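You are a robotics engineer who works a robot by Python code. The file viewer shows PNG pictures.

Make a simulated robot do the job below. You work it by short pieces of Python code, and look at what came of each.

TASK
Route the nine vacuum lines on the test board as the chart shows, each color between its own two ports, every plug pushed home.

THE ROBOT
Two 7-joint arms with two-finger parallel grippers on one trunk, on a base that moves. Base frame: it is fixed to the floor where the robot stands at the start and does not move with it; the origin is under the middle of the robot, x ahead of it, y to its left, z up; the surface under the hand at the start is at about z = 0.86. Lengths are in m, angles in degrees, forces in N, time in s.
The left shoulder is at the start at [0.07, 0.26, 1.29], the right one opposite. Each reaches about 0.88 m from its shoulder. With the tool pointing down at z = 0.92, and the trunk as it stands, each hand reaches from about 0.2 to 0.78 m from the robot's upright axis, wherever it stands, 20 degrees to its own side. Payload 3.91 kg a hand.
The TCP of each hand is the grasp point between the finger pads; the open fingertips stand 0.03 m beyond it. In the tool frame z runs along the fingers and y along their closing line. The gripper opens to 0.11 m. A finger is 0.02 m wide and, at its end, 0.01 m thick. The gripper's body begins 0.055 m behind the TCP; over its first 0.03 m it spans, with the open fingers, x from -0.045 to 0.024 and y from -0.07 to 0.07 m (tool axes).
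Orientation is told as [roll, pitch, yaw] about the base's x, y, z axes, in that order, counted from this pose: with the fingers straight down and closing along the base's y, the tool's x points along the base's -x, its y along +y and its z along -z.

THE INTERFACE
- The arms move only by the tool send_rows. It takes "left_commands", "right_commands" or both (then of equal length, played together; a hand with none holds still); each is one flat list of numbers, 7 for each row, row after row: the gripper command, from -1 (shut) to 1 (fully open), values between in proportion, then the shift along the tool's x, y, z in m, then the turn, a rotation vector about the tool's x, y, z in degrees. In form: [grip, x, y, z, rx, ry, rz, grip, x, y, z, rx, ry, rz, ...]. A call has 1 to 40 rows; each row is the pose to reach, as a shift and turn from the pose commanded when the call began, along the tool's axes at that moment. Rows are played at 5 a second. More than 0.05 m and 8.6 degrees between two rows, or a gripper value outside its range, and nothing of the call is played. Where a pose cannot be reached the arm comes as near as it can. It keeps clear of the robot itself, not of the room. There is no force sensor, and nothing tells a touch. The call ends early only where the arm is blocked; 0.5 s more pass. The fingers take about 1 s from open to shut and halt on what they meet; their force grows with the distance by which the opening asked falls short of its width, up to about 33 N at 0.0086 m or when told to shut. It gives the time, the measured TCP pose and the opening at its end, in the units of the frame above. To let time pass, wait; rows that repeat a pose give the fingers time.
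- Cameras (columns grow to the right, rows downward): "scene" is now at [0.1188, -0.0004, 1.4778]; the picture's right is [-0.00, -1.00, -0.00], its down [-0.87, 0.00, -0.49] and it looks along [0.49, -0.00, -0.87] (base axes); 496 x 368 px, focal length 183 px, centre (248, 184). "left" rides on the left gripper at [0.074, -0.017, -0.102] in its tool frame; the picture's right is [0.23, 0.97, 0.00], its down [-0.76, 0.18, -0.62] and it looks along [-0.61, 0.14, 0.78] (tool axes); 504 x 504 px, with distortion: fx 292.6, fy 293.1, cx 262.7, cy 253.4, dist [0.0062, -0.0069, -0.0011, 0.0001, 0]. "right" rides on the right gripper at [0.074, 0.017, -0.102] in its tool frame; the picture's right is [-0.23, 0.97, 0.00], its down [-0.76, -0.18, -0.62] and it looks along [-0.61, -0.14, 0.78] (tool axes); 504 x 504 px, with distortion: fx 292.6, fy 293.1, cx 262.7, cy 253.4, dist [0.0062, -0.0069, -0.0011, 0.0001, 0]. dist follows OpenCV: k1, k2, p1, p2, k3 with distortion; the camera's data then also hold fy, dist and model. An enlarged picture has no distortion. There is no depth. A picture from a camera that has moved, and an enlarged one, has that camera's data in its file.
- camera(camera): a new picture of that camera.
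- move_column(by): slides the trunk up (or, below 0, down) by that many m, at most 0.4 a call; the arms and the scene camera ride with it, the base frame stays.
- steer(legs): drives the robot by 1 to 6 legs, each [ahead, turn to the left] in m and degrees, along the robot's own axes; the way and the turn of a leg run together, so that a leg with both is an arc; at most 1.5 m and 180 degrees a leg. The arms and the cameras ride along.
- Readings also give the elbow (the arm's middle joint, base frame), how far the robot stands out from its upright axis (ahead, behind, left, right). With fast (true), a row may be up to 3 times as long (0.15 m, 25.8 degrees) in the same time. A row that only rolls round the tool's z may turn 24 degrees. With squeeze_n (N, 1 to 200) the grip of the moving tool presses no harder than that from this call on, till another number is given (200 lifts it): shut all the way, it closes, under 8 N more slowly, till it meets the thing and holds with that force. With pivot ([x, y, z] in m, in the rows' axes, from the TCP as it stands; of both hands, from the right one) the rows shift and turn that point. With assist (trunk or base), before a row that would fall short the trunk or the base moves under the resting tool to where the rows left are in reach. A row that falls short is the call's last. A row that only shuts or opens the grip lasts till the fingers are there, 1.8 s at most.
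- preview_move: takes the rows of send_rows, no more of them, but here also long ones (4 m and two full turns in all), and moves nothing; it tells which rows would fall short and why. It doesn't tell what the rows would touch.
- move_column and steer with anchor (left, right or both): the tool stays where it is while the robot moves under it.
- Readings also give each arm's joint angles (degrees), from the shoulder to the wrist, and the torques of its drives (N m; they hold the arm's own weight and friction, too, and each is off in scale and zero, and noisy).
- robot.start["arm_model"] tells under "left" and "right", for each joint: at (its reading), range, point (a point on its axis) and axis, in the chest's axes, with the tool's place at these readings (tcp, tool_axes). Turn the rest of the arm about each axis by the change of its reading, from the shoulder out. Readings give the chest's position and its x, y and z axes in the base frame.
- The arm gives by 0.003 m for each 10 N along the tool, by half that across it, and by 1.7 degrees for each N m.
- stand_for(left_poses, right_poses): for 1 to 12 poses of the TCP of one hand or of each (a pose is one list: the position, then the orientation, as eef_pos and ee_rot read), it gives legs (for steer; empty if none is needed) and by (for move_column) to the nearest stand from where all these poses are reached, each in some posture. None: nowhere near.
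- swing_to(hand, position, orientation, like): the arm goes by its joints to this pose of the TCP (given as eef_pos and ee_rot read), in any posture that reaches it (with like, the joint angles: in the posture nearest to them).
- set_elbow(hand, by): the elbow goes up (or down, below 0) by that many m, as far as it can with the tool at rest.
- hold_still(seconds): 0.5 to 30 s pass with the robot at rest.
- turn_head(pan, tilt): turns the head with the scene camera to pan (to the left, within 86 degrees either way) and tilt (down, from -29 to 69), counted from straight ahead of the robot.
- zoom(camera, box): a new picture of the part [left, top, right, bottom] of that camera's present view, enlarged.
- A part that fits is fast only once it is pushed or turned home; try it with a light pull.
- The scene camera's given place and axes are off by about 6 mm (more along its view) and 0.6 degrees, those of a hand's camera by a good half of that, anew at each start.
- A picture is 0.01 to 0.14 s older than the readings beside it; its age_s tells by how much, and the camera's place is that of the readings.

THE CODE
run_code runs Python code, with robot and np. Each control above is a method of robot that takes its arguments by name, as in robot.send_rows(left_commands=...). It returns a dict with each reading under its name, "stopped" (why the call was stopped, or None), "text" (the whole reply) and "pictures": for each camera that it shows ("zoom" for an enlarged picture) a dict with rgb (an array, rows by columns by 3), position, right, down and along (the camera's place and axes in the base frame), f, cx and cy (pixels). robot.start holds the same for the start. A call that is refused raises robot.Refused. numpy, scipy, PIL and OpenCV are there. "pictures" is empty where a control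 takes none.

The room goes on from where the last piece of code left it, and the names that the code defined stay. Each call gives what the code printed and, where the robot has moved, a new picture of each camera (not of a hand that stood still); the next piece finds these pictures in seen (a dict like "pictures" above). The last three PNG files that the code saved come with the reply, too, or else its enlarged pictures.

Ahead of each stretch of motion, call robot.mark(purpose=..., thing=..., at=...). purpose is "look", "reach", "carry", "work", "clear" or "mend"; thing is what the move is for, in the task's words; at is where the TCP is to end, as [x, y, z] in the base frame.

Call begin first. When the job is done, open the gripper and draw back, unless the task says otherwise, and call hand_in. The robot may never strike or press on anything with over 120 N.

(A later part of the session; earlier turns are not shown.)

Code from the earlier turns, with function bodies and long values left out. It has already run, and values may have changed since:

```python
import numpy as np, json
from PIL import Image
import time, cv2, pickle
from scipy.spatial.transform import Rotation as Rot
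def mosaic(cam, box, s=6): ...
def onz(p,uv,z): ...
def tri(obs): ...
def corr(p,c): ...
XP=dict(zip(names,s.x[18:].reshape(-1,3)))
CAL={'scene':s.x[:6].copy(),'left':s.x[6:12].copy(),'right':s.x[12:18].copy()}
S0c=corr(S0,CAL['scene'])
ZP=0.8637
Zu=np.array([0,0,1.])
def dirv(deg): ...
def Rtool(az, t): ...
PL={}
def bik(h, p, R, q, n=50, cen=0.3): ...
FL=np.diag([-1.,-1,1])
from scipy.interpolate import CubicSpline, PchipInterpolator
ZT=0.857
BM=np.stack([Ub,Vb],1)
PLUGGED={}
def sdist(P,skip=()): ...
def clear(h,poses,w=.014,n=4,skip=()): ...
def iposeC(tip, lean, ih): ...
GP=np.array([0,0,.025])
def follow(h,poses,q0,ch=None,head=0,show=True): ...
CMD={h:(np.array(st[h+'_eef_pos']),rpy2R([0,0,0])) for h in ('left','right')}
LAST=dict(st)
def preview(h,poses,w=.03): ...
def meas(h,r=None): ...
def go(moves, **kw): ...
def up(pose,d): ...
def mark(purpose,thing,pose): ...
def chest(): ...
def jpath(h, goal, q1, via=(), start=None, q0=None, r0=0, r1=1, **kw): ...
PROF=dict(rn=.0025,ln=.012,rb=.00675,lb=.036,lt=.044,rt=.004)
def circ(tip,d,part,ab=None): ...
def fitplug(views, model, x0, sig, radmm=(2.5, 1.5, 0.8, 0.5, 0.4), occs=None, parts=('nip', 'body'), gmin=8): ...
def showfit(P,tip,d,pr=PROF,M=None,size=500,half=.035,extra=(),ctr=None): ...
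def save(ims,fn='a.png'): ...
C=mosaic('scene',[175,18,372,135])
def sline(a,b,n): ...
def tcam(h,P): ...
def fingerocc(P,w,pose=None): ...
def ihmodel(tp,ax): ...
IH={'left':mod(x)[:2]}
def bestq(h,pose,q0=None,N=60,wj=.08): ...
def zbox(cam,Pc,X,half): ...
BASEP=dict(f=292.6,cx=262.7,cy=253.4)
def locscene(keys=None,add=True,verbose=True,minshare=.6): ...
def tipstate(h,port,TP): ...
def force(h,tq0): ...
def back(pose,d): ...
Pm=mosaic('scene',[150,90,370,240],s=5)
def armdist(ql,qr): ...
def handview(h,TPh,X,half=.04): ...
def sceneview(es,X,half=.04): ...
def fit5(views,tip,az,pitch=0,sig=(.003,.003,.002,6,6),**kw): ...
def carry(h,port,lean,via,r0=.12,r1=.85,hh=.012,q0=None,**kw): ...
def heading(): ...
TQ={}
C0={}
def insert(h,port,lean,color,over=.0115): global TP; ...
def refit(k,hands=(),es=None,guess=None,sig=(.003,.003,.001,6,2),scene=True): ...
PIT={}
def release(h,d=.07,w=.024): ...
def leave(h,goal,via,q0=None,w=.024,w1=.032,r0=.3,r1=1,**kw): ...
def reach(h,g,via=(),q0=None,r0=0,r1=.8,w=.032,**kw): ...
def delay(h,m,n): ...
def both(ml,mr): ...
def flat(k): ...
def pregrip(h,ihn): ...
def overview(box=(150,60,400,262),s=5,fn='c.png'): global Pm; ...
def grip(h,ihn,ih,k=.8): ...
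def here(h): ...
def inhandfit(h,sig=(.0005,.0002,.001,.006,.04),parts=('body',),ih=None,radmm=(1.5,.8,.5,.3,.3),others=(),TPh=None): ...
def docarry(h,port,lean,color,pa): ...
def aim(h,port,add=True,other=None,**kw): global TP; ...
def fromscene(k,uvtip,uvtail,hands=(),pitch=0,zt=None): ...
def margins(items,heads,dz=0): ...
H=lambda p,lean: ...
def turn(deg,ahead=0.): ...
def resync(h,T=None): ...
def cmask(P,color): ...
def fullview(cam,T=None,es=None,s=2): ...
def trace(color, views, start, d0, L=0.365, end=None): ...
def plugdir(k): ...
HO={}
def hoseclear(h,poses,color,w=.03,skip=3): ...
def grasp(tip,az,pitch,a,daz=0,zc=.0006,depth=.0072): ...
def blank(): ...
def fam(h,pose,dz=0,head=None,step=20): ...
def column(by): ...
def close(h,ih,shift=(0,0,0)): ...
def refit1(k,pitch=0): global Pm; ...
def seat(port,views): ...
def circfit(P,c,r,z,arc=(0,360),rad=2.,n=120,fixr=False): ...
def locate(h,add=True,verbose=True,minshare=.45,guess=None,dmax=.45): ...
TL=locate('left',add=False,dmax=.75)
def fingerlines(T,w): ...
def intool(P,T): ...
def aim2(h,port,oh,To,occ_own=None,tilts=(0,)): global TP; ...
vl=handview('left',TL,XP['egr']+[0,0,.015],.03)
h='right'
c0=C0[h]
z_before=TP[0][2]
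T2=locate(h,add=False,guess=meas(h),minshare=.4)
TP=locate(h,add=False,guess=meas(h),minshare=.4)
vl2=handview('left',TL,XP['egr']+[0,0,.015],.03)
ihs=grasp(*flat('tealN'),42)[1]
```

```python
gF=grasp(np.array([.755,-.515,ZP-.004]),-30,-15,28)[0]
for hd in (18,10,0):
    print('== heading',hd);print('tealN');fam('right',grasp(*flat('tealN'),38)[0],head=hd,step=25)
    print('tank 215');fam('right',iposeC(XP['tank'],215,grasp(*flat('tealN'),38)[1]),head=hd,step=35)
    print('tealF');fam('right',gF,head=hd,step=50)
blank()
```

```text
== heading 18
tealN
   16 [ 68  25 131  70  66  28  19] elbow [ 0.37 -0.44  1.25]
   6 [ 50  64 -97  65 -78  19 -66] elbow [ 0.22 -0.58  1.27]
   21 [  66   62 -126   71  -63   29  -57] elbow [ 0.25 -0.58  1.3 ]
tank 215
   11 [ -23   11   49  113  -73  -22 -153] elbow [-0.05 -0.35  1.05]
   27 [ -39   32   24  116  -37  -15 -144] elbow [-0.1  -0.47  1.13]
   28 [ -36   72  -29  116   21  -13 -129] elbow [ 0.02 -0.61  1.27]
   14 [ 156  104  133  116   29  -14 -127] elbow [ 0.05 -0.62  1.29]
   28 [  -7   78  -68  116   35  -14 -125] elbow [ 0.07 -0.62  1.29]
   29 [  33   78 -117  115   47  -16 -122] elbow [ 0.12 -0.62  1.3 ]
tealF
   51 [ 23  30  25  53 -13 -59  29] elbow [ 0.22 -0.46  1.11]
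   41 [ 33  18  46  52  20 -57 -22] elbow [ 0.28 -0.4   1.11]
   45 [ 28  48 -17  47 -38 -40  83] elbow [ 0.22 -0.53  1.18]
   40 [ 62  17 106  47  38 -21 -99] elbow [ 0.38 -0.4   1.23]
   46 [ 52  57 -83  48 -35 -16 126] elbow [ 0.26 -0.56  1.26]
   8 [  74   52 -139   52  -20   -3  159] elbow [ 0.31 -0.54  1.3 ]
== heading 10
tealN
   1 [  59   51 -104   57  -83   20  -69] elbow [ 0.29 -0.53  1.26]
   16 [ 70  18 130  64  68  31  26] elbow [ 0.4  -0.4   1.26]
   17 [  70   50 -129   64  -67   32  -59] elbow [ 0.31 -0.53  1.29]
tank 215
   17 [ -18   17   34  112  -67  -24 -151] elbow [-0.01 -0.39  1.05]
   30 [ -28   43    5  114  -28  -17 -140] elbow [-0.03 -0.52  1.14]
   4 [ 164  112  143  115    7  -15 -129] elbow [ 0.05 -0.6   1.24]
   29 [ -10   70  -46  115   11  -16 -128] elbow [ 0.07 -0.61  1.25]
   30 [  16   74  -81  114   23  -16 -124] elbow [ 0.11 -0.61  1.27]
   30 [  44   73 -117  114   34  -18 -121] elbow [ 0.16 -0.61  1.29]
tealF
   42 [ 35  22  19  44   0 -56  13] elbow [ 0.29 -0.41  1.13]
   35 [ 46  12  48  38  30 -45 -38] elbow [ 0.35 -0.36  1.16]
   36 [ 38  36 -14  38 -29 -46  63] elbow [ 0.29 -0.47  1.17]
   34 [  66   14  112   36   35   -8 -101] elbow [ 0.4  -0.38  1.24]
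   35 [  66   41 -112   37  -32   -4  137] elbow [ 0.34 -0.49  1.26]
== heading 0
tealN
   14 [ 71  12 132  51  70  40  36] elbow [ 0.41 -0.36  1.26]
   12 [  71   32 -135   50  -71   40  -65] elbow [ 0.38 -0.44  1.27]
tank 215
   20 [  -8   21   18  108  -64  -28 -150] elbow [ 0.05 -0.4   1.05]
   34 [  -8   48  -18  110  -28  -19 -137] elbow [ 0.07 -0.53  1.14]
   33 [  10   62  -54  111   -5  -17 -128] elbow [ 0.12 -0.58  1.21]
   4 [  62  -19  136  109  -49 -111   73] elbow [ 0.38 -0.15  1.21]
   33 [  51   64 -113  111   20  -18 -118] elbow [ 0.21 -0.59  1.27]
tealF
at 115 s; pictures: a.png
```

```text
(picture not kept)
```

```python
g,ihn=grasp(*flat('tealN'),40);f=g[0]+g[1]@GP
n0=up(C0['right'],-.0125);fz=n0[0]+n0[1]@GP;zz=n0[1][:,2]
q1,mg=bestq('right',g,q0=[50,77,-115,75,-55,30,-57]);print(q1.round(),mg)
pa=jpath('right',g,q1,via=[fz-.03*zz,fz-.075*zz,[.50,.16,1.09],[.46,-.1,1.08],[.41,-.38,1.0],f+[0,0,.04]-.006*g[1][:,2]],start=n0,r0=.15,r1=.85)
W=[0.,.024]+list(np.interp(np.arange(len(pa)),[5,15],[.024,.032]));pa=[n0,n0]+pa
print(len(pa),preview('right',pa));o=follow('right',pa,LAST['right_joint angles'],chest()[0],heading());print(clear('right',pa[4:-3],.03))
ip=iposeC(XP['tank']+[0,0,.007],220,ihn);q2,mg=bestq('right',ip,q0=[15,85,-110,112,48,-8,-123]);print(q2.round(),mg)
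pb=jpath('right',ip,q2,via=[f+[0,.003,.055],[.41,-.38,.975],ip[0]+ip[1]@GP+[0,0,.03]],start=g,q0=o[-1][0],r0=.1,r1=.9)
print(len(pb),preview('right',pa[::2]+[g]+pb[1::2]+[ip,up(ip,-.031)]));follow('right',pb,o[-1][0],chest()[0],heading());print(clear('right',pb[2:]))
HO['yellow']=np.array([XP['s1']+[0,0,.032]+(XP['egr']-XP['s1'])*(.5-.55*np.cos(u)*(.91+.2*np.sin(u)))+[0,0,.14*np.sin(u)] for u in np.linspace(0,np.pi,30)])
print(hoseclear('right',pa[6:],'yellow'))
```

```text
[  48.   76. -114.   73.  -58.   31.  -58.] 26.489523904692817
30 every row is in reach
  follow right: n 30, max err 0.0000, min margin 4@22, max step 10, end [  53   75 -122   74  -54   32  -56] elbow [ 0.45 -0.46  1.31]
finger-plug_egr 37mm@0, finger-egr 56mm@0, finger-table 59mm@22, finger-reg 84mm@0
[  -2.   84.  -97.  115.   59.   -9. -122.] 24.88301934111886
19 every row is in reach
  follow right: n 19, max err 0.0000, min margin 23@17, max step 13, end [  10   84 -111  115   61  -10 -122] elbow [ 0.38 -0.51  1.33]
finger-tank 22mm@16, finger-can 34mm@16, finger-table 42mm@0, finger-board 54mm@16
{'finger': 26, 'body': 54, 'cam': 97, 'wrist': 114}
at 115 s; pictures: scene
```

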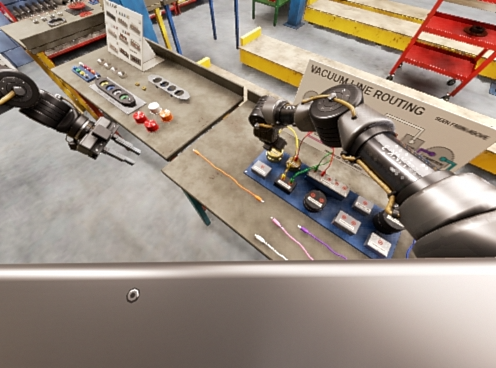

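```python
mark('clear','yellow line at EGR valve',pa[8])
go({'right':(pa[:2],W[:2])})
mark('reach','teal line, near plug',g)
go({'right':(pa[2:],W[2:])})
ih,im=pregrip('right',ihn);save([im]);overview((200,90,460,262),5)
```

```text
right t 116.0 pos [0.6473 0.216  0.9566] err mm [ 1.8 -1.4  1. ] deg [-0.17 -0.2  -0.23] open 0.0239 q [  79   -5 -124   47  -63  -16    9] chest z 1.3978 stopped None
right t 122.0 pos [ 0.3985 -0.4594  0.8895] err mm [-0.4 -1.8 -0.8] deg [0.09 0.09 0.13] open 0.0319 q [  55   75 -125   74  -53   33  -55] chest z 1.3986 stopped None
inhand change axial,y,e2 [ 0.26 -0.32 -0.8 ] tilt [-0.11 -0.33] sd [0.25 0.04 0.1 ] [0.08 0.14]
at 122 s; pictures: scene, right, a.png, c.png
```

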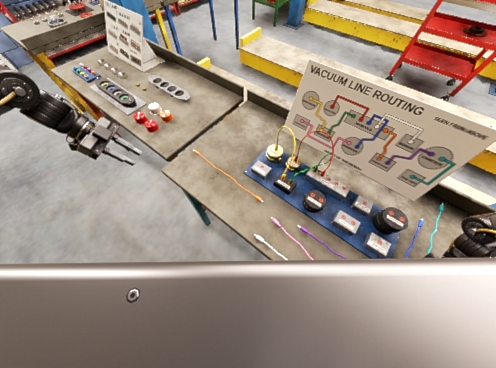

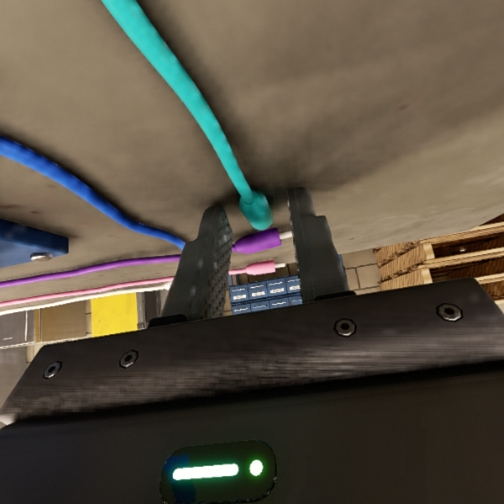

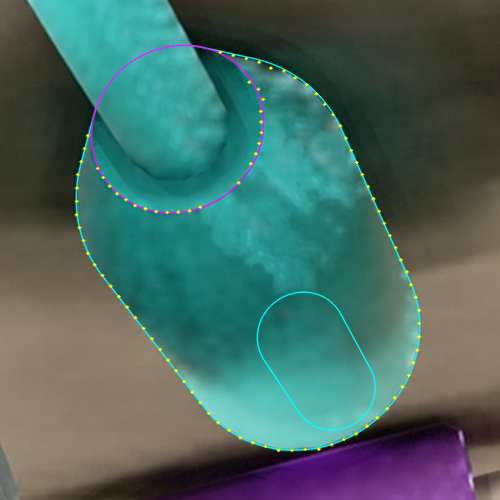

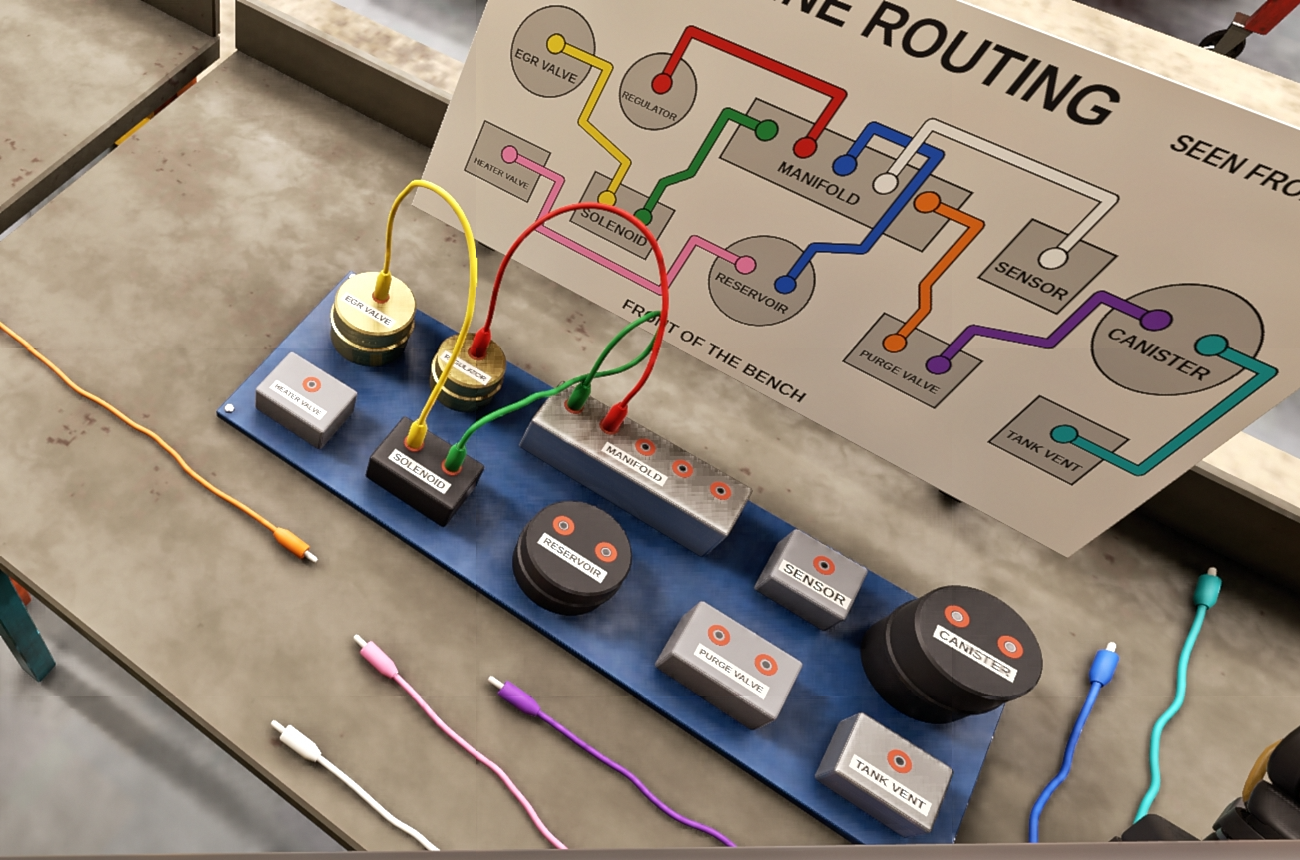

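```python
im=grip('right',ihn,ih);s0=here('right')
pa=carry('right','tank',220,[s0+[.012,.003,.05],[.435,-.385,.96]],r0=.1,r1=.9,hh=.007,q0=[15,85,-110,112,48,-8,-123])
assert preview('right',pa+[up(pa[-1],-.015),up(pa[-1],-.031)],0).startswith('every')
docarry('right','tank',220,'teal',pa);aim('right','tank',other='scene')
```

```text
shift mm [-0.2  0.3 -0.6]
right t 122.9 pos [ 0.3989 -0.4593  0.8893] err mm [ 0.2 -2.  -0.3] deg [0.09 0.09 0.03] open 0.0123 q [  55   75 -125   74  -53   33  -55] chest z 1.3986 stopped None
inhand change axial,y,e2 [0.1  0.11 0.  ] tilt [ 0.13 -0.16] sd [0.24 0.04 0.1 ] [0.13 0.16]
carry 19 margin 26 [  -1.   84.  -97.  115.   58.  -10. -122.] every row is in reach
  follow right: n 19, max err 0.0000, min margin 24@0, max step 14, end [  10   84 -110  115   60  -10 -122] elbow [ 0.38 -0.51  1.33]
 hand finger-tank 22mm@16, finger-can 34mm@16, finger-table 38mm@0, finger-board 54mm@16
 plug [5, 24, 37, 46, 54, 60, 66, 70, 73, 75, 70, 59, 46, 36, 35, 36, 32, 13, 6]
 home finger-tank 3mm@0, finger-can 34mm@0, finger-board 35mm@0, finger-table 44mm@0
right t 127.2 pos [ 0.4493 -0.3102  0.9495] err mm [-0.9 -0.1 -0.6] deg [ 0.29 -0.14  0.11] open 0.0123 q [  38   81 -143  114   66  -11 -120] chest z 1.3969 stopped None
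locate right true-cmd mm [-0.64  0.15 -0.13] deg [ 0.26 -0.19  0.14] sen(1.00,0.3) c1(0.53,0.1) c2(1.00,0.2) r2(1.00,0.3) p1(1.00,0.3) p2(1.00,0.2)
inhand change axial,y,e2 [ 0.02  0.   -0.03] tilt [-0.26 -0.05] sd [0.14 0.04 0.06] [0.13 0.13]
tip-port mm [-0.56  0.52  6.98] axis tilt deg [0.07 0.49]
at 127 s; pictures: scene, right, a.png
```

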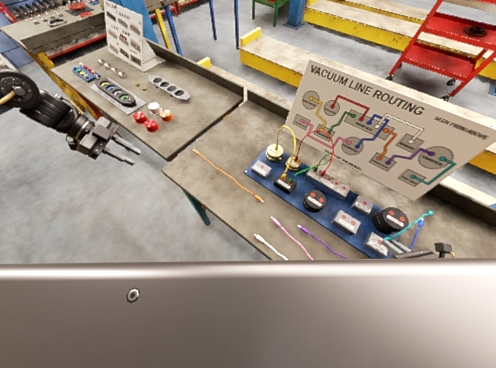

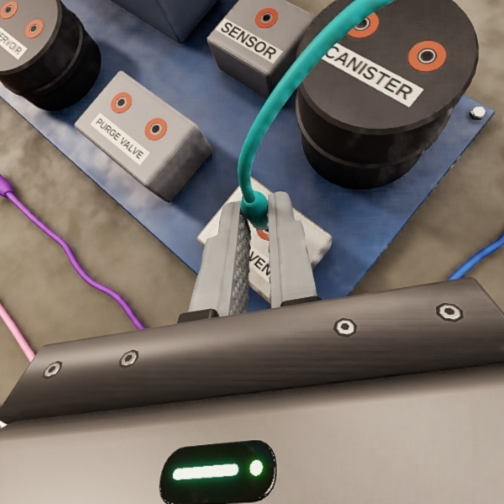

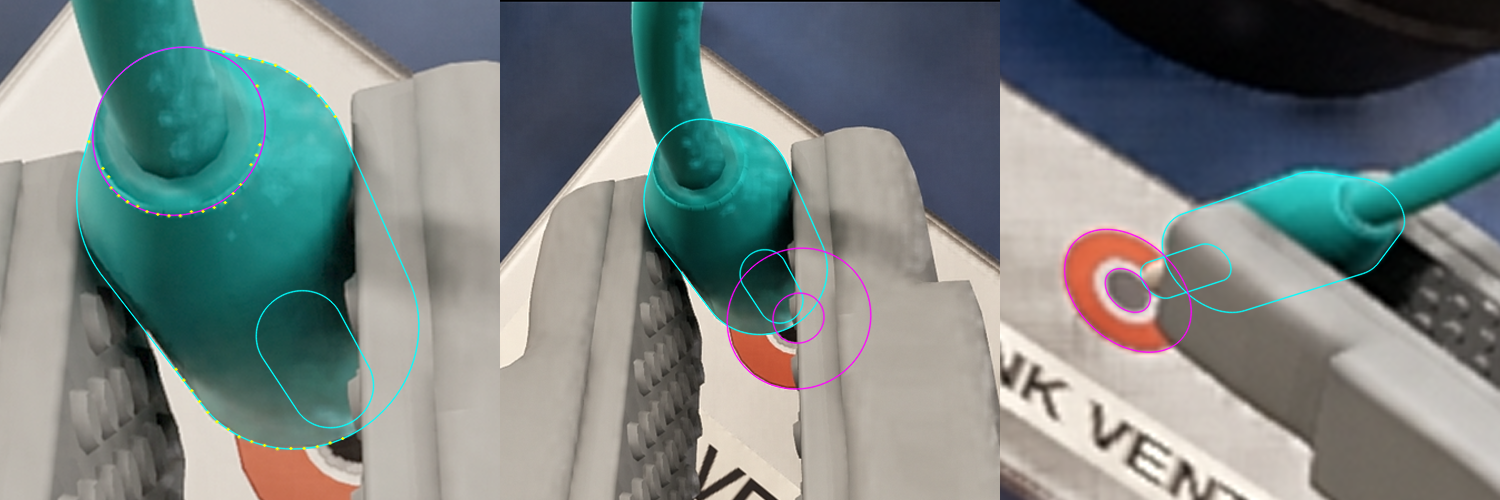

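```python
print(insert('right','tank',220,'teal'))
overview((340,170,496,262),6)
```

```text
right t 129.1 pos [ 0.4506 -0.3108  0.9301] err mm [-0.2 -0.6 10.5] deg [ 0.77 -1.39 -0.28] open 0.0123 q [  24   78 -129  109   67  -11 -119] chest z 1.4016 stopped None
tip-port mm [  0.48   0.12 -12.36] axis tilt deg [1.16 0.58]
force [ 0.  -1.  26.3]
right t 129.9 pos [ 0.4522 -0.3099  0.9311] err mm [ 1.4  0.3 -2.7] deg [-0.1   0.23 -0.03] open 0.0123 q [  22   80 -124  111   62  -12 -120] chest z 1.4005 stopped None
locate right true-cmd mm [ 0.02  0.57 -2.5 ] deg [0.1  0.09 0.14] c2(0.99,0.2) p1(1.00,0.3) p2(1.00,0.2)
inhand change axial,y,e2 [ 0.01 -0.01 -0.  ] tilt [-0.12 -0.14] sd [0.14 0.03 0.06] [0.13 0.13]
tip-port mm [  0.28   0.31 -12.11] axis tilt deg [-0.49 -0.08]
force [  0.9   3.  -11.1]
True
at 130 s; pictures: scene, right, c.png
```

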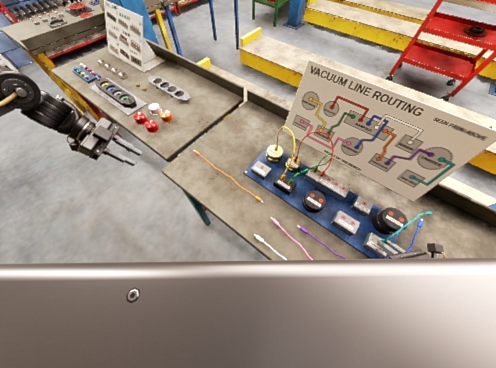

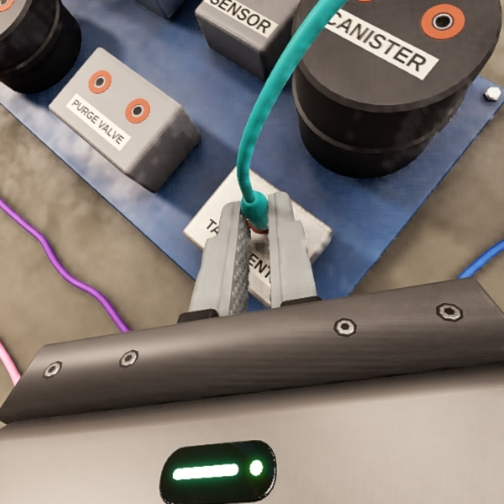

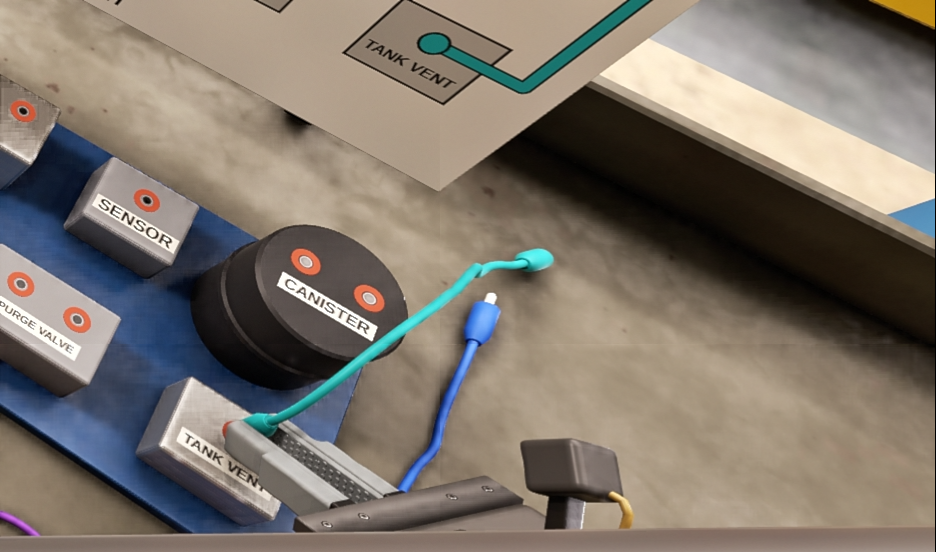

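```python
def restfit(k,views,c,az,pitch,starts=((0,0),)):
    def mod(x):
        d=dirv(x[2])*np.cos(np.radians(x[3]))+Zu*np.sin(np.radians(x[3]));low=circ(np.zeros(3),d,[(0,.0016),(.001,.0025),(.0126,.00677),(.0362,.00677)])[:,2].min()
        c=np.array([x[0],x[1],0])+.024*d;c[2]=ZT-low;return c,d,PROF
    x,sd,M=fitplug(views,mod,[c[0],c[1],az,pitch],[.003,.003,8,8]);t,a,pi_=mod(x)[0],x[2],x[3]
    print('plug tip',t.round(4),'az',round(a,1),'pitch',round(pi_,1),'sd',sd.round(4));PL[k]=(t,a);PIT[k]=pi_
    return [showfit(v,*mod(x),M,size=400) for v in views]
es=locscene(add=False);Pc=corr(corr(Pm,es),CAL['scene']);ims=[]
for p0 in (-32,-20):
    c=onz(Pc,(536,259),ZT+.002+.024*np.sin(np.radians(-p0)));ims+=restfit('tealF',[sceneview(es,c)],c,-42,p0)
save(ims)
```

```text
scene fix [-0.01 -0.04  0.    0.01 -0.   -0.  ] 16 ports, max res 0.4
plug tip [ 0.7225 -0.4818  0.8621] az -43.3 pitch -25.8 sd [3.0000e-04 2.0000e-04 5.8270e-01 1.2034e+00]
plug tip [ 0.7227 -0.482   0.8621] az -43.3 pitch -25.4 sd [3.0000e-04 2.0000e-04 5.8920e-01 1.2436e+00]
at 130 s; pictures: a.png
```

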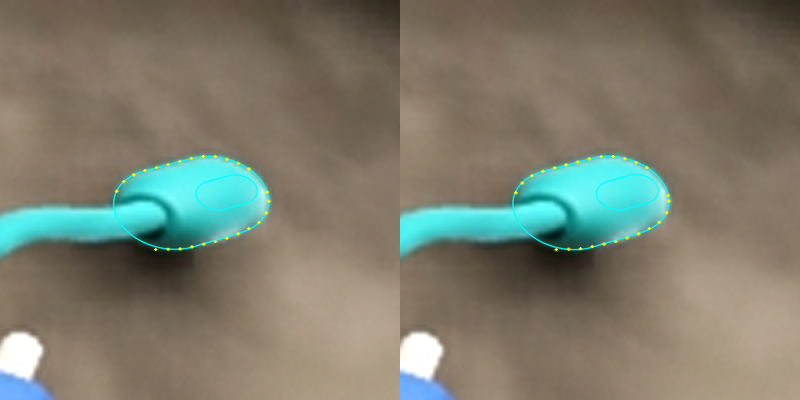

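```python
X,e=tri([(S0c,(1670,85)),(Pc,(439,190))]);print('chart corner',X.round(3),(X[:2]@BM).round(3),np.round(e,4))
Cc=corr(C,CAL['scene']);P30=corr(corr(mosaic('scene',[400,90,496,170],s=5),es),CAL['scene']);Image.fromarray(P30['rgb']).save('a.png')
for a_ in (15,20):
    g,ihn=grasp(*PL['tealF'],PIT['tealF'],a_);print(a_,clear('right',[g],.032))
g,ihn=grasp(*PL['tealF'],PIT['tealF'],17);fam('right',g,step=30)
for lean in (255,285): print('c2',lean);fam('right',iposeC(XP['c2'],lean,ihn),step=35)
```

```text
chart corner [ 0.693 -0.376  0.917] [0.266 0.742] [0.0005 0.0005]
15 wrist-chart -9mm@0, body-chart -7mm@0, finger-table 8mm@0, finger-chart 16mm@0
20 body-chart -7mm@0, wrist-chart -0mm@0, finger-table 8mm@0, finger-chart 16mm@0
   36 [ 13  28  48  65  -8 -79  30] elbow [ 0.17 -0.46  1.09]
   41 [ 24  23  50  61  38 -74 -20] elbow [ 0.23 -0.43  1.1 ]
   42 [ 10  36  42  60 -41 -73  66] elbow [ 0.14 -0.5   1.11]
   28 [ 36  22  64  55  56 -59 -50] elbow [ 0.28 -0.43  1.13]
   27 [  8  48  23  54 -57 -57  96] elbow [ 0.13 -0.55  1.16]
   26 [ 13  62 -16  54 -58 -32 125] elbow [ 0.14 -0.59  1.23]
   32 [ 62  27 111  56  52 -19 -96] elbow [ 0.35 -0.46  1.24]
   32 [ 27  69 -50  57 -52 -18 140] elbow [ 0.16 -0.6   1.27]
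   21 [ 43  71 -80  59 -45 -10 151] elbow [ 0.18 -0.61  1.29]
   2 [  78   38  145   63   29    1 -128] elbow [ 0.35 -0.51  1.32]
   9 [  63   70 -114   61  -36   -3  163] elbow [ 0.2  -0.61  1.32]
c2 255
   3 [ -26   52   38   78  -79   13 -169] elbow [-0.   -0.57  1.2 ]
   2 [ 150  125 -145   80  -73   17 -167] elbow [-0.01 -0.58  1.21]
   19 [ -47   67   24   86  -43   30 -152] elbow [-0.01 -0.61  1.29]
   27 [  56   92 -120   89   12   35 -125] elbow [ 0.07 -0.64  1.38]
   49 [  20   92  -88   89   16   34 -123] elbow [ 0.08 -0.64  1.38]
   51 [ -15   92  -55   89   19   34 -121] elbow [ 0.09 -0.64  1.39]
   13 [ 155   87  134   89   20   34 -121] elbow [ 0.09 -0.64  1.39]
   9 [ -57   96  -21   88   29   33 -116] elbow [ 0.11 -0.64  1.39]
c2 285
   7 [ 17  75 -40  57 -74  46 165] elbow [ 0.13 -0.62  1.29]
   3 [  46   83  -92   69  -37   57 -169] elbow [ 0.13 -0.63  1.34]
   14 [  73   82 -128   72  -19   59 -158] elbow [ 0.14 -0.63  1.36]
at 130 s; pictures: a.png
```

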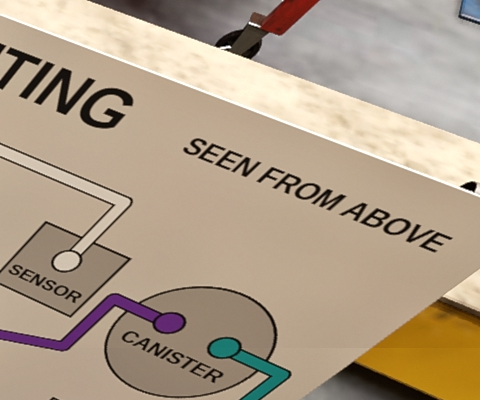

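```python
P30=corr(corr(mosaic('scene',[270,50,496,210],s=4),es),CAL['scene']);Image.fromarray(P30['rgb']).save('a.png')
```

```text
at 130 s; pictures: a.png
```

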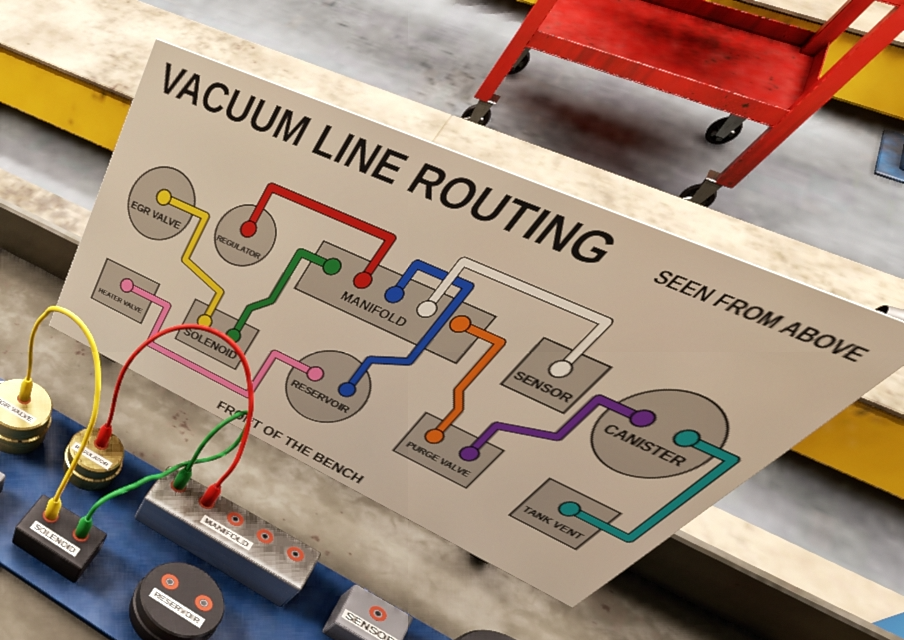

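```python
for nm,a_,b_ in (('TL',(8,26),(156,42)),('BL',(96,584),(50,323)),('BR',(957,675),(570,607))):
    X,e=tri([(Cc,a_),(P30,b_)]);print(nm,X.round(3),(X[:2]@BM).round(3),np.round(e,4))
```

```text
TL [0.867 0.219 1.217] [-0.349  0.824] [0.0006 0.0006]
BL [0.795 0.241 0.912] [-0.36   0.749] [0.0011 0.0011]
BR [ 0.688 -0.373  0.921] [0.264 0.736] [0.0019 0.0019]
at 130 s; pictures: none, as the robot has not moved
```

```python
_sd=sdist
def sdist(P,skip=()):
    out=_sd(P,tuple(skip)+('chart',));u=P[:,:2]@BM
    d=np.c_[np.maximum(-.365-u[:,0],u[:,0]-.27),(.74+.255*(P[:,2]-.917)-u[:,1])*.97,P[:,2]-1.225]
    out['chart']=np.where((d<0).all(1),d.max(1),np.linalg.norm(np.maximum(d,0),axis=1));return out
g,ihn=grasp(*PL['tealF'],PIT['tealF'],17);print(clear('right',[g],.032))
f=g[0]+g[1]@GP;pre=up(g,.05)
for q0_ in ([27,69,-50,57,-52,-18,140],[24,23,50,61,38,-74,-20],[62,27,111,56,52,-19,-96]):
    q1,e,mg,_=bik('right',(chest()[1].T@(pre[0]-chest()[0]))[None],(chest()[1].T@pre[1])[None],np.array([q0_],float),cen=0);q1=q1[0]
    n0=up(C0['right'],-.0125);fz=n0[0]+n0[1]@GP;zz=n0[1][:,2]
    pa=jpath('right',pre,q1,via=[fz-.03*zz,fz-.065*zz,[.50,-.46,1.02],[.64,-.49,1.0]],start=n0,r0=.2,r1=.92)
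    print(q1.round(),len(pa),preview('right',pa+[g]));o=follow('right',pa+[g],LAST['right_joint angles'],chest()[0],heading());print(clear('right',pa[3:],.03))
    ip=iposeC(XP['c2']+[0,0,.007],255,ihn)
    for qq in ([20,92,-88,89,16,34,-123],[-47,67,24,86,-43,30,-152]):
        q2=bik('right',(chest()[1].T@(ip[0]-chest()[0]))[None],(chest()[1].T@ip[1])[None],np.array([qq],float),cen=0)[0][0]
        pb=jpath('right',ip,q2,via=[f+[-.005,0,.07],[.63,-.43,1.01],ip[0]+ip[1]@GP+[0,0,.03]],start=g,q0=o[-1][0],r0=.1,r1=.9)
        print('   ->',len(pb),preview('right',pa[::2]+[g]+pb[1::2]+[ip,up(ip,-.031)])[:150],clear('right',pb[2:],n=2));follow('right',pb,o[-1][0],chest()[0],heading())
blank()
```

```text
body-chart 4mm@0, finger-table 8mm@0, wrist-chart 11mm@0, finger-chart 39mm@0
[ 26.  74. -44.  65. -58. -20. 144.] 40 every row is in reach
  follow right: n 41, max err 0.0000, min margin 16@2, max step 10, end [ 29  69 -53  57 -51 -17 142] elbow [ 0.44 -0.44  1.27]
body-chart 9mm@36, wrist-chart 21mm@36, finger-chart 40mm@36, finger-plug_tank 55mm@0
   -> 42 every row is in reach body-chart 11mm@0, finger-can 22mm@39
  follow right: n 42, max err 0.0000, min margin 29@1, max step 8, end [  -3   93  -66   90   18   34 -121] elbow [ 0.39 -0.51  1.39]
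   -> 43 every row is in reach body-chart 11mm@0, wrist-chart 21mm@0
  follow right: n 43, max err 0.0000, min margin 29@2, max step 8, end [   4   93  -72   90   17   34 -122] elbow [ 0.39 -0.51  1.39]
[ 22.  26.  43.  68.  46. -84. -21.] 38 every row is in reach
  follow right: n 39, max err 0.0023, min margin 0@4, max step 32, end [ 23  23  50  61  37 -74 -18] elbow [ 0.41 -0.26  1.1 ]
body-chart 9mm@34, wrist-chart 21mm@34, finger-chart 40mm@34, finger-table 58mm@34
   -> 41 every row is in reach body-chart 1mm@4, wrist-can 4mm@14
  follow right: n 41, max err 0.0000, min margin 6@33, max step 10, end [ -48   96  -29   89   29   33 -116] elbow [ 0.41 -0.5   1.4 ]
   -> 41 every row is in reach body-chart -2mm@4, wrist-chart 17mm@0
  follow right: n 41, max err 0.0000, min margin 5@17, max step 11, end [ -17   94  -54   90   20   34 -120] elbow [ 0.4  -0.51  1.39]
[  69.   26.  108.   65.   57.  -19. -104.] 42 every row is in reach
  follow right: n 43, max err 0.0002, min margin 0@4, max step 27, end [ 58  25 104  55  55 -25 -90] elbow [ 0.52 -0.22  1.22]
wrist-table -72mm@15, wrist-board -44mm@19, wrist-can -39mm@22, wrist-tank -24mm@21
   -> 43 right hand would fall short: row 29, 30, 31 (row 29: the arm is stretched; short by 0.003 m and 6.0 degrees; another posture of the arm reaches the la wrist-table -94mm@20, wrist-board -59mm@19
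  follow right: n 43, max err 0.0115, min margin 3@25, max step 20, end [ -29   94  -44   89   23   34 -119] elbow [ 0.4  -0.51  1.4 ]
   -> 43 every row is in reach wrist-can -44mm@19, wrist-board -37mm@20
  follow right: n 43, max err 0.0000, min margin 1@35, max step 12, end [ -52   97  -26   89   31   32 -115] elbow [ 0.42 -0.5   1.4 ]
at 130 s; pictures: scene, a.png
```

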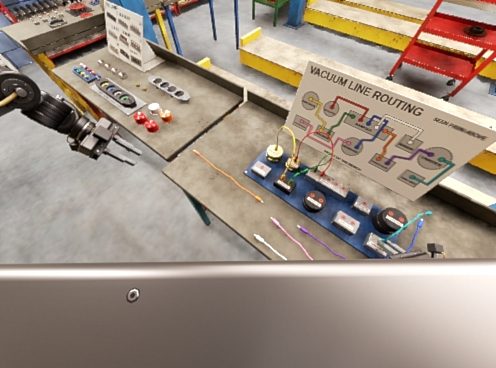

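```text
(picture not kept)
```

```python
def grasp(tip,az,pitch,a,daz=0,zc=.0006,depth=.0072,cfg='D',roll=0):
    d=dirv(az)*np.cos(np.radians(pitch))+Zu*np.sin(np.radians(pitch));c=tip-.027*d
    az=az+daz;d=dirv(az)*np.cos(np.radians(pitch))+Zu*np.sin(np.radians(pitch));tip=c+.027*d
    RU=Rtool(az,a);u=RU[:,0];n=np.cross(d,np.cross(Zu,d));n/=np.linalg.norm(n)
    s=.0152+.0194*(u@d);A=tip-s*d;k=min(depth,(A[2]-ZT-zc)/n[2]);A=A-k*n
    p=A+.0097*u-.0303*RU[:,2];R=RU@FL if cfg=='D' else RU
    Q=Rot.from_rotvec(np.radians(roll)*d).as_matrix();p=tip+Q@(p-tip);R=Q@R
    return (p,R),(R.T@(tip-p),R.T@d)
for a_,ro in ((17,8),(17,-8),(20,10),(20,-10)):
    g,ihn=grasp(*PL['tealF'],PIT['tealF'],a_,cfg='U',roll=ro);print(a_,ro,clear('right',[g],.03))
```

```text
17 8 finger-table 5mm@0, body-chart 16mm@0, wrist-chart 32mm@0, finger-chart 47mm@0
17 -8 wrist-chart -5mm@0, body-chart -5mm@0, finger-table 5mm@0, finger-chart 32mm@0
20 10 finger-table 4mm@0, body-chart 15mm@0, wrist-chart 37mm@0, finger-chart 46mm@0
20 -10 body-chart -6mm@0, wrist-chart -5mm@0, finger-table 4mm@0, finger-chart 29mm@0
at 130 s; pictures: none, as the robot has not moved
```

```python
g,ihn=grasp(*PL['tealF'],PIT['tealF'],19,cfg='U',roll=9);f=g[0]+g[1]@GP;pre=back(g,.04)
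q1,mg=bestq('right',g,q0=[27,69,-50,57,-52,-18,-36]);print(q1.round(),mg)
pa=jpath('right',pre,q1,via=[fz-.03*zz,fz-.065*zz,[.50,-.47,1.02],[.64,-.50,.99]],start=n0,r0=.2,r1=.92)
W=[0.,.024]+list(np.interp(np.arange(len(pa)),[5,15],[.024,.03]));pa=[n0,n0]+pa
txt=preview('right',pa+[g]);print(len(pa),txt);o=follow('right',pa+[g],LAST['right_joint angles'],chest()[0],heading());print(clear('right',pa[4:],.03))
T0=XP['tank']+[0,0,.032];T1=PL['tealF'][0]-.044*plugdir('tealF')
HO['teal']=CubicSpline([0,.06,.13,.24,.365],[T0,T0+[.012,-.008,.056],T0+[.07,-.045,.08],T1+[-.075,.07,.07],T1])(np.linspace(.365,0,37))
print(hoseclear('right',pa[6:]+[g],'teal'))
assert txt.startswith('every')
mark('reach','teal line, free plug',g)
go({'right':(pa,W)})
es=locscene(add=False);t,a=PL['tealF'];X=t-.02*plugdir('tealF')
vr=handview('right',CMD['right'],X,.04);vs_=sceneview(es,X)
save([showfit(v,t,plugdir('tealF')) for v in (vr,vs_)])
```

```text
[ 19.  73. -49.  64. -41. -15. -31.] 43.4590804217683
22 every row is in reach
  follow right: n 23, max err 0.0000, min margin 16@4, max step 11, end [ 19  73 -50  64 -40 -15 -30] elbow [ 0.42 -0.47  1.28]
body-chart 17mm@17, finger-plug_tank 40mm@0, finger-tank 41mm@0, finger-table 42mm@17
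{'finger': 30, 'body': 29, 'cam': 148, 'wrist': 54}
right t 135.5 pos [ 0.6868 -0.4589  0.9366] err mm [ 1.  -1.  -0.5] deg [-0.08  0.15 -0.22] open 0.0299 q [ 24  80 -58  75 -41 -16 -22] chest z 1.3992 stopped None
scene fix [-0.06  0.03 -0.06  0.01 -0.    0.  ] 16 ports, max res 0.5
at 135 s; pictures: scene, right, a.png
```

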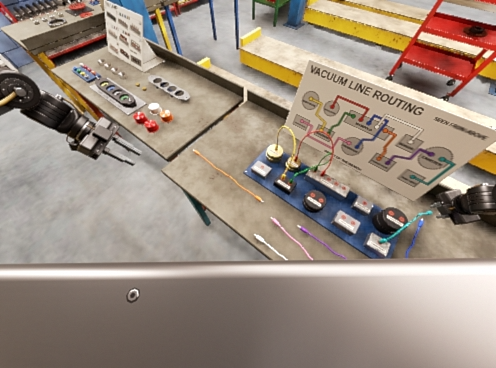

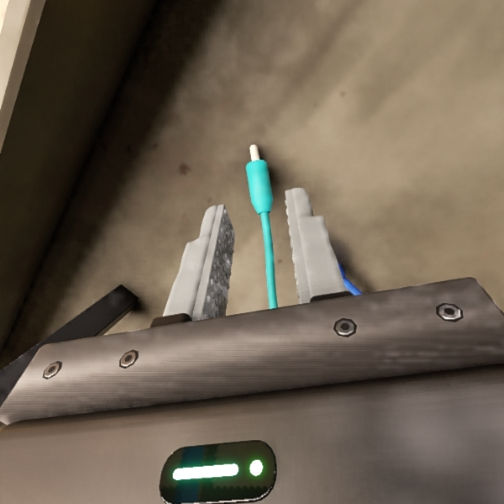

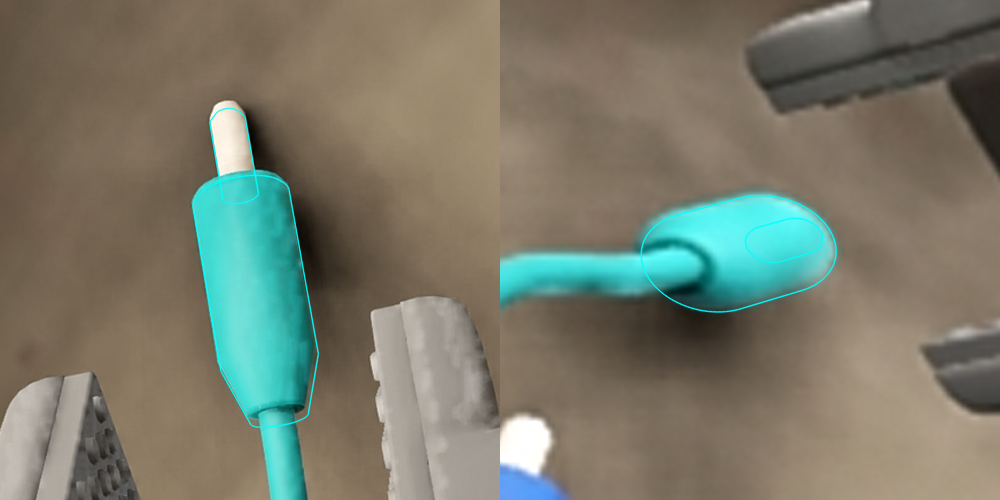

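```python
ims=restfit('tealF',[vr,vs_],t-.024*plugdir('tealF'),a,PIT['tealF'])
g,ihn=grasp(*PL['tealF'],PIT['tealF'],19,cfg='U',roll=9);print(clear('right',[g],.03))
mark('reach','teal line, free plug',g)
go({'right':(sline(CMD['right'],g,4),.03)})
def sidefit(h,ih,sig,views=(),radmm=(2,1.2,.6,.4,.3)):
    zr=tcam(h,zbox(h,tcam(h,BASEP),ih[0]-.022*ih[1],.028));mod=ihmodel(*ih);w=LAST[h+'_opening'];vs=[zr]+list(views)
    x,sd,M=fitplug(vs,mod,np.zeros(5),sig,occs=[fingerocc(v,w) for v in vs],radmm=radmm)
    print('change axial,y,e2',(x[:3]*1000).round(2),np.degrees(x[3:]).round(1),'sd',(sd[:3]*1000).round(2),np.degrees(sd[3:]).round(2));ih=mod(x)[:2]
    return ih,[showfit(v,*ih,M=M,size=500,half=.028) for v in vs]
ih,im=sidefit('right',ihn,[.002,.002,.002,.04,.04]);save([cv2.resize(i,(500,500)) for i in ims]+im)
```

```text
plug tip [ 0.7233 -0.4828  0.8621] az -44.5 pitch -23.7 sd [0.     0.     0.123  0.3501]
finger-table 4mm@0, body-chart 15mm@0, wrist-chart 34mm@0, finger-chart 46mm@0
right t 136.7 pos [ 0.6987 -0.4639  0.8993] err mm [-0.4 -0.1  0.4] deg [-0.22  0.17  0.2 ] open 0.0299 q [ 25  74 -59  64 -39 -13 -27] chest z 1.3992 stopped None
change axial,y,e2 [0.78 0.36 0.73] [0.2 0.4] sd [0.07 0.03 0.2 ] [0.06 0.27]
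at 137 s; pictures: scene, right, a.png
```

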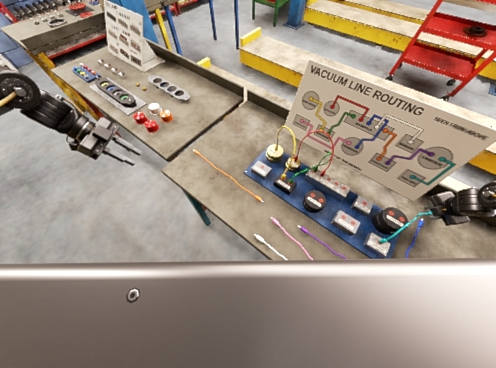

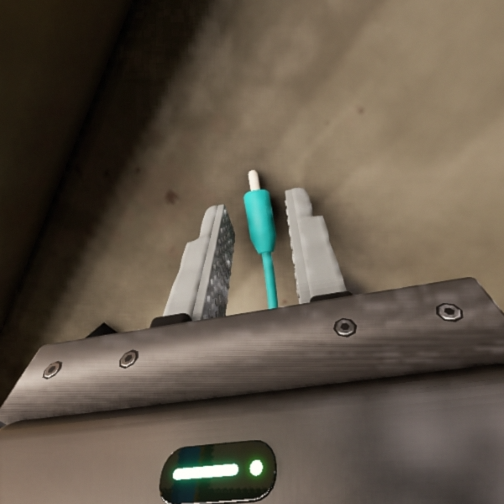

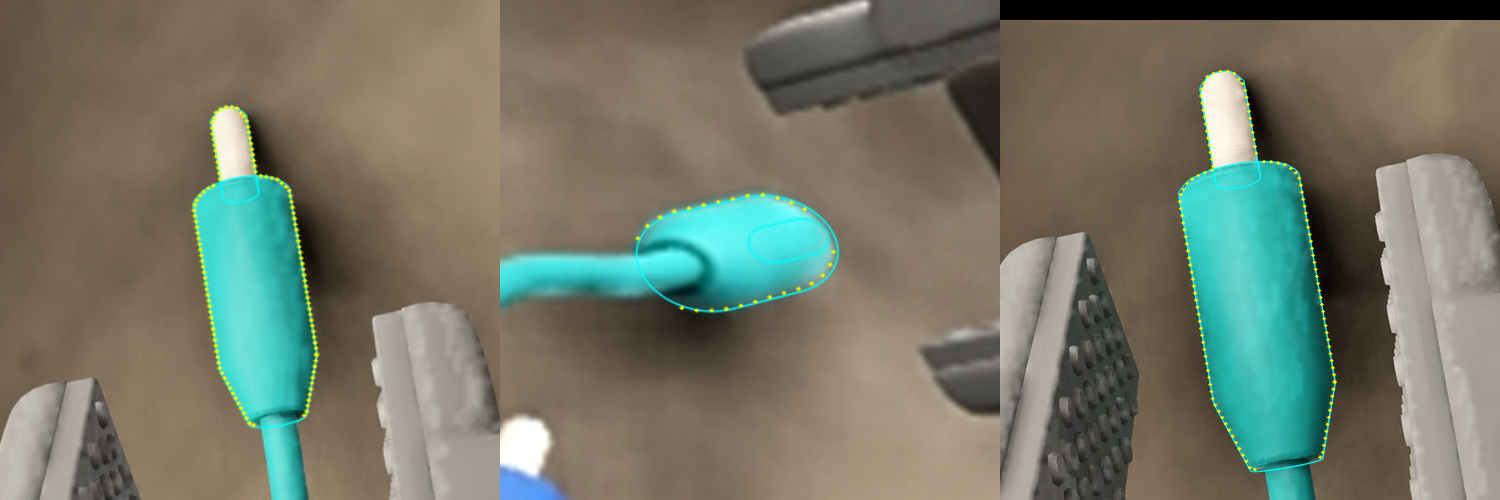

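```python
go({'right':([CMD['right']],0.)})
c=ih[0]-.027*ih[1];c[1]=0;ax=ih[1]*[1,0,1];ax/=np.linalg.norm(ax)
ih,im=sidefit('right',(c+.027*ax,ax),[.001,.0003,.0006,.01,.03],radmm=(1,.6,.4,.3));IH['right']=ih
s0=here('right')
pa=carry('right','c2',268,[s0+[-.008,-.005,.06],[.63,-.41,1.01]],r0=.12,r1=.88,hh=.007,q0=[20,90,-88,85,0,40,45])
assert preview('right',pa+[up(pa[-1],-.015),up(pa[-1],-.031)],0).startswith('every');save(im)
```

```text
right t 137.4 pos [ 0.6986 -0.464   0.899 ] err mm [-0.5 -0.2  0.1] deg [ 0.14 -0.27  0.19] open 0.0117 q [ 25  74 -59  65 -38 -13 -27] chest z 1.3992 stopped None
change axial,y,e2 [-0.07  0.12  0.19] [ 0.2 -0.3] sd [0.13 0.08 0.4 ] [0.11 0.32]
carry 15 margin 56 [ 21.  91. -79.  83.  -3.  46.  42.] every row is in reach
  follow right: n 15, max err 0.0000, min margin 43@1, max step 8, end [ 15  91 -73  83  -3  46  42] elbow [ 0.39 -0.51  1.38]
 hand finger-can 23mm@12, body-chart 29mm@0, finger-chart 56mm@3, finger-table 57mm@0
 plug [5, 24, 50, 70, 69, 65, 65, 67, 73, 64, 45, 39, 33, 13, 7]
 home finger-can 4mm@0, body-can 74mm@0, finger-board 75mm@0, finger-table 84mm@0
at 137 s; pictures: scene, right, a.png
```

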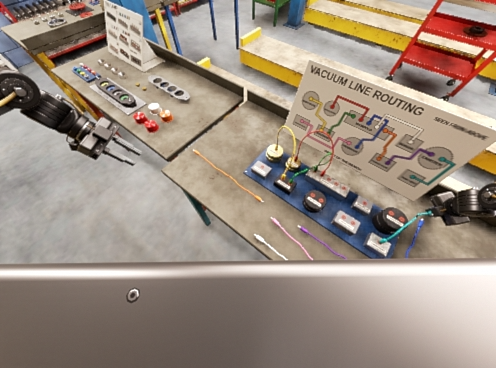

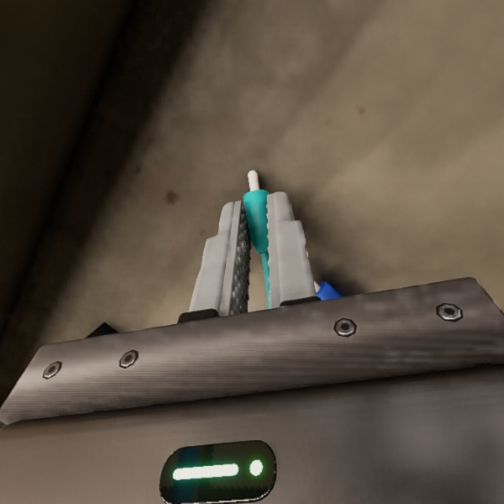

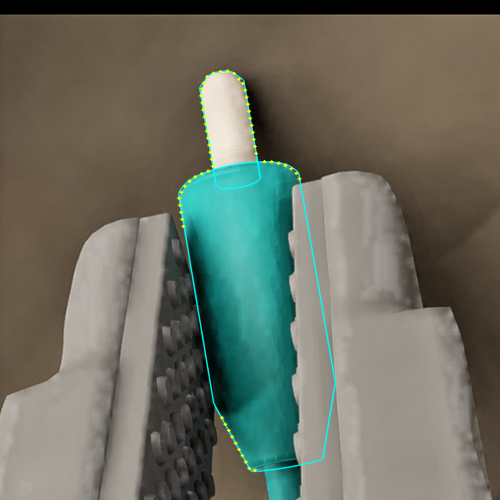

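```python
docarry('right','c2',268,'teal',pa)
TP=locate('right',add=False,minshare=.35);es=locscene(add=False);TQ['right']=np.array(LAST['right_joint torques'])
ih,im=sidefit('right',IH['right'],[.0005,.0002,.0005,.01,.02],radmm=(1,.6,.4,.3))
X=XP['c2']+[0,0,.02];vr=handview('right',TP,X,.035);vs_=sceneview(es,X,.03)
t,d=TP[0]+TP[1]@ih[0],TP[1]@ih[1];print(((t-XP['c2'])*1000).round(2),np.degrees(d[:2]).round(1))
ex=[circ(XP[k],Zu,[(0,r)]) for k in ('c1','c2') for r in (.00845,.003)]
save([showfit(v,t,d,size=700,half=.03,extra=ex,ctr=X) for v in (vr,vs_)])
```

```text
right t 140.7 pos [ 0.5738 -0.3519  0.991 ] err mm [2.4 1.1 0. ] deg [ 0.15 -0.03 -0.02] open 0.0117 q [ 18  91 -76  83  -3  46  42] chest z 1.3992 stopped None
locate right true-cmd mm [0.58 0.84 0.4 ] deg [-0.04  0.1   0.07] c1(0.74,0.6) c2(0.79,0.4) r2(1.00,0.5) p1(1.00,0.4) p2(1.00,0.7) tank(0.60,1.2)
scene fix [-0.09 -0.01  0.04  0.01  0.01 -0.  ] 17 ports, max res 0.4
change axial,y,e2 [-0.1   0.01  0.12] [-0.3  0.8] sd [0.11 0.07 0.36] [0.11 0.45]
[0.61 1.29 7.49] [0.2 0.7]
at 141 s; pictures: scene, right, a.png
```

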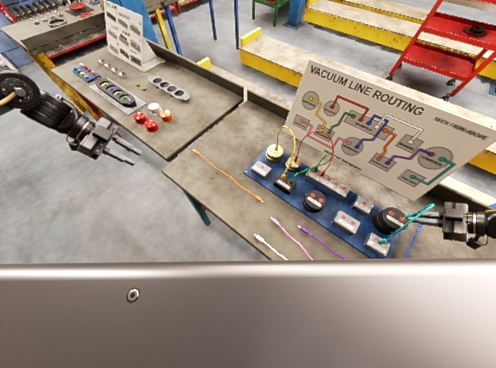

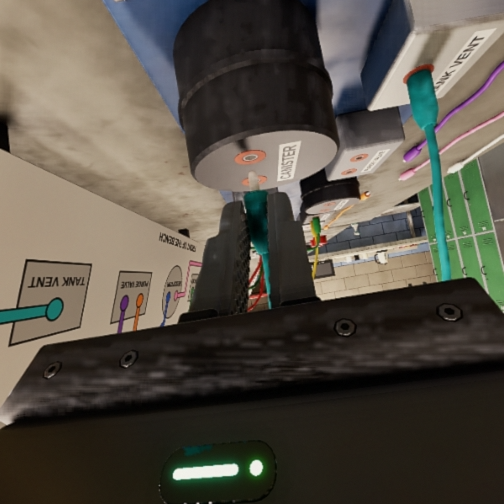

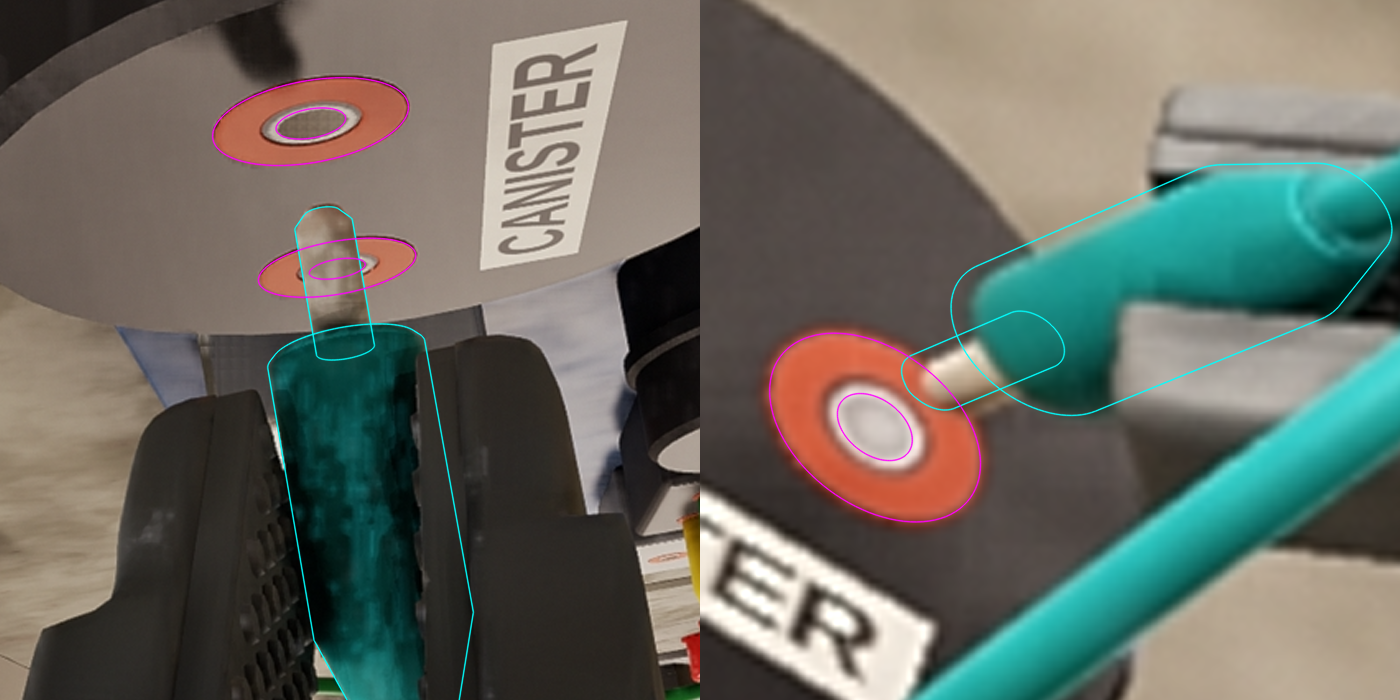

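```python
vs_.pop('lab',None);vt=intool(vs_,TP)
ih,im=sidefit('right',ih,[.001,.0003,.002,.01,.06],views=[vt],radmm=(2.5,1.5,.8,.5,.4));IH['right']=ih;tipstate('right','c2',TP);save(im)
```

```text
change axial,y,e2 [-0.28  0.18 -0.9 ] [-0.  -1.1] sd [0.05 0.04 0.14] [0.1  0.46]
tip-port mm [ 0.4  -0.11  7.75] axis tilt deg [ 0.2  -0.33]
at 141 s; pictures: a.png
```

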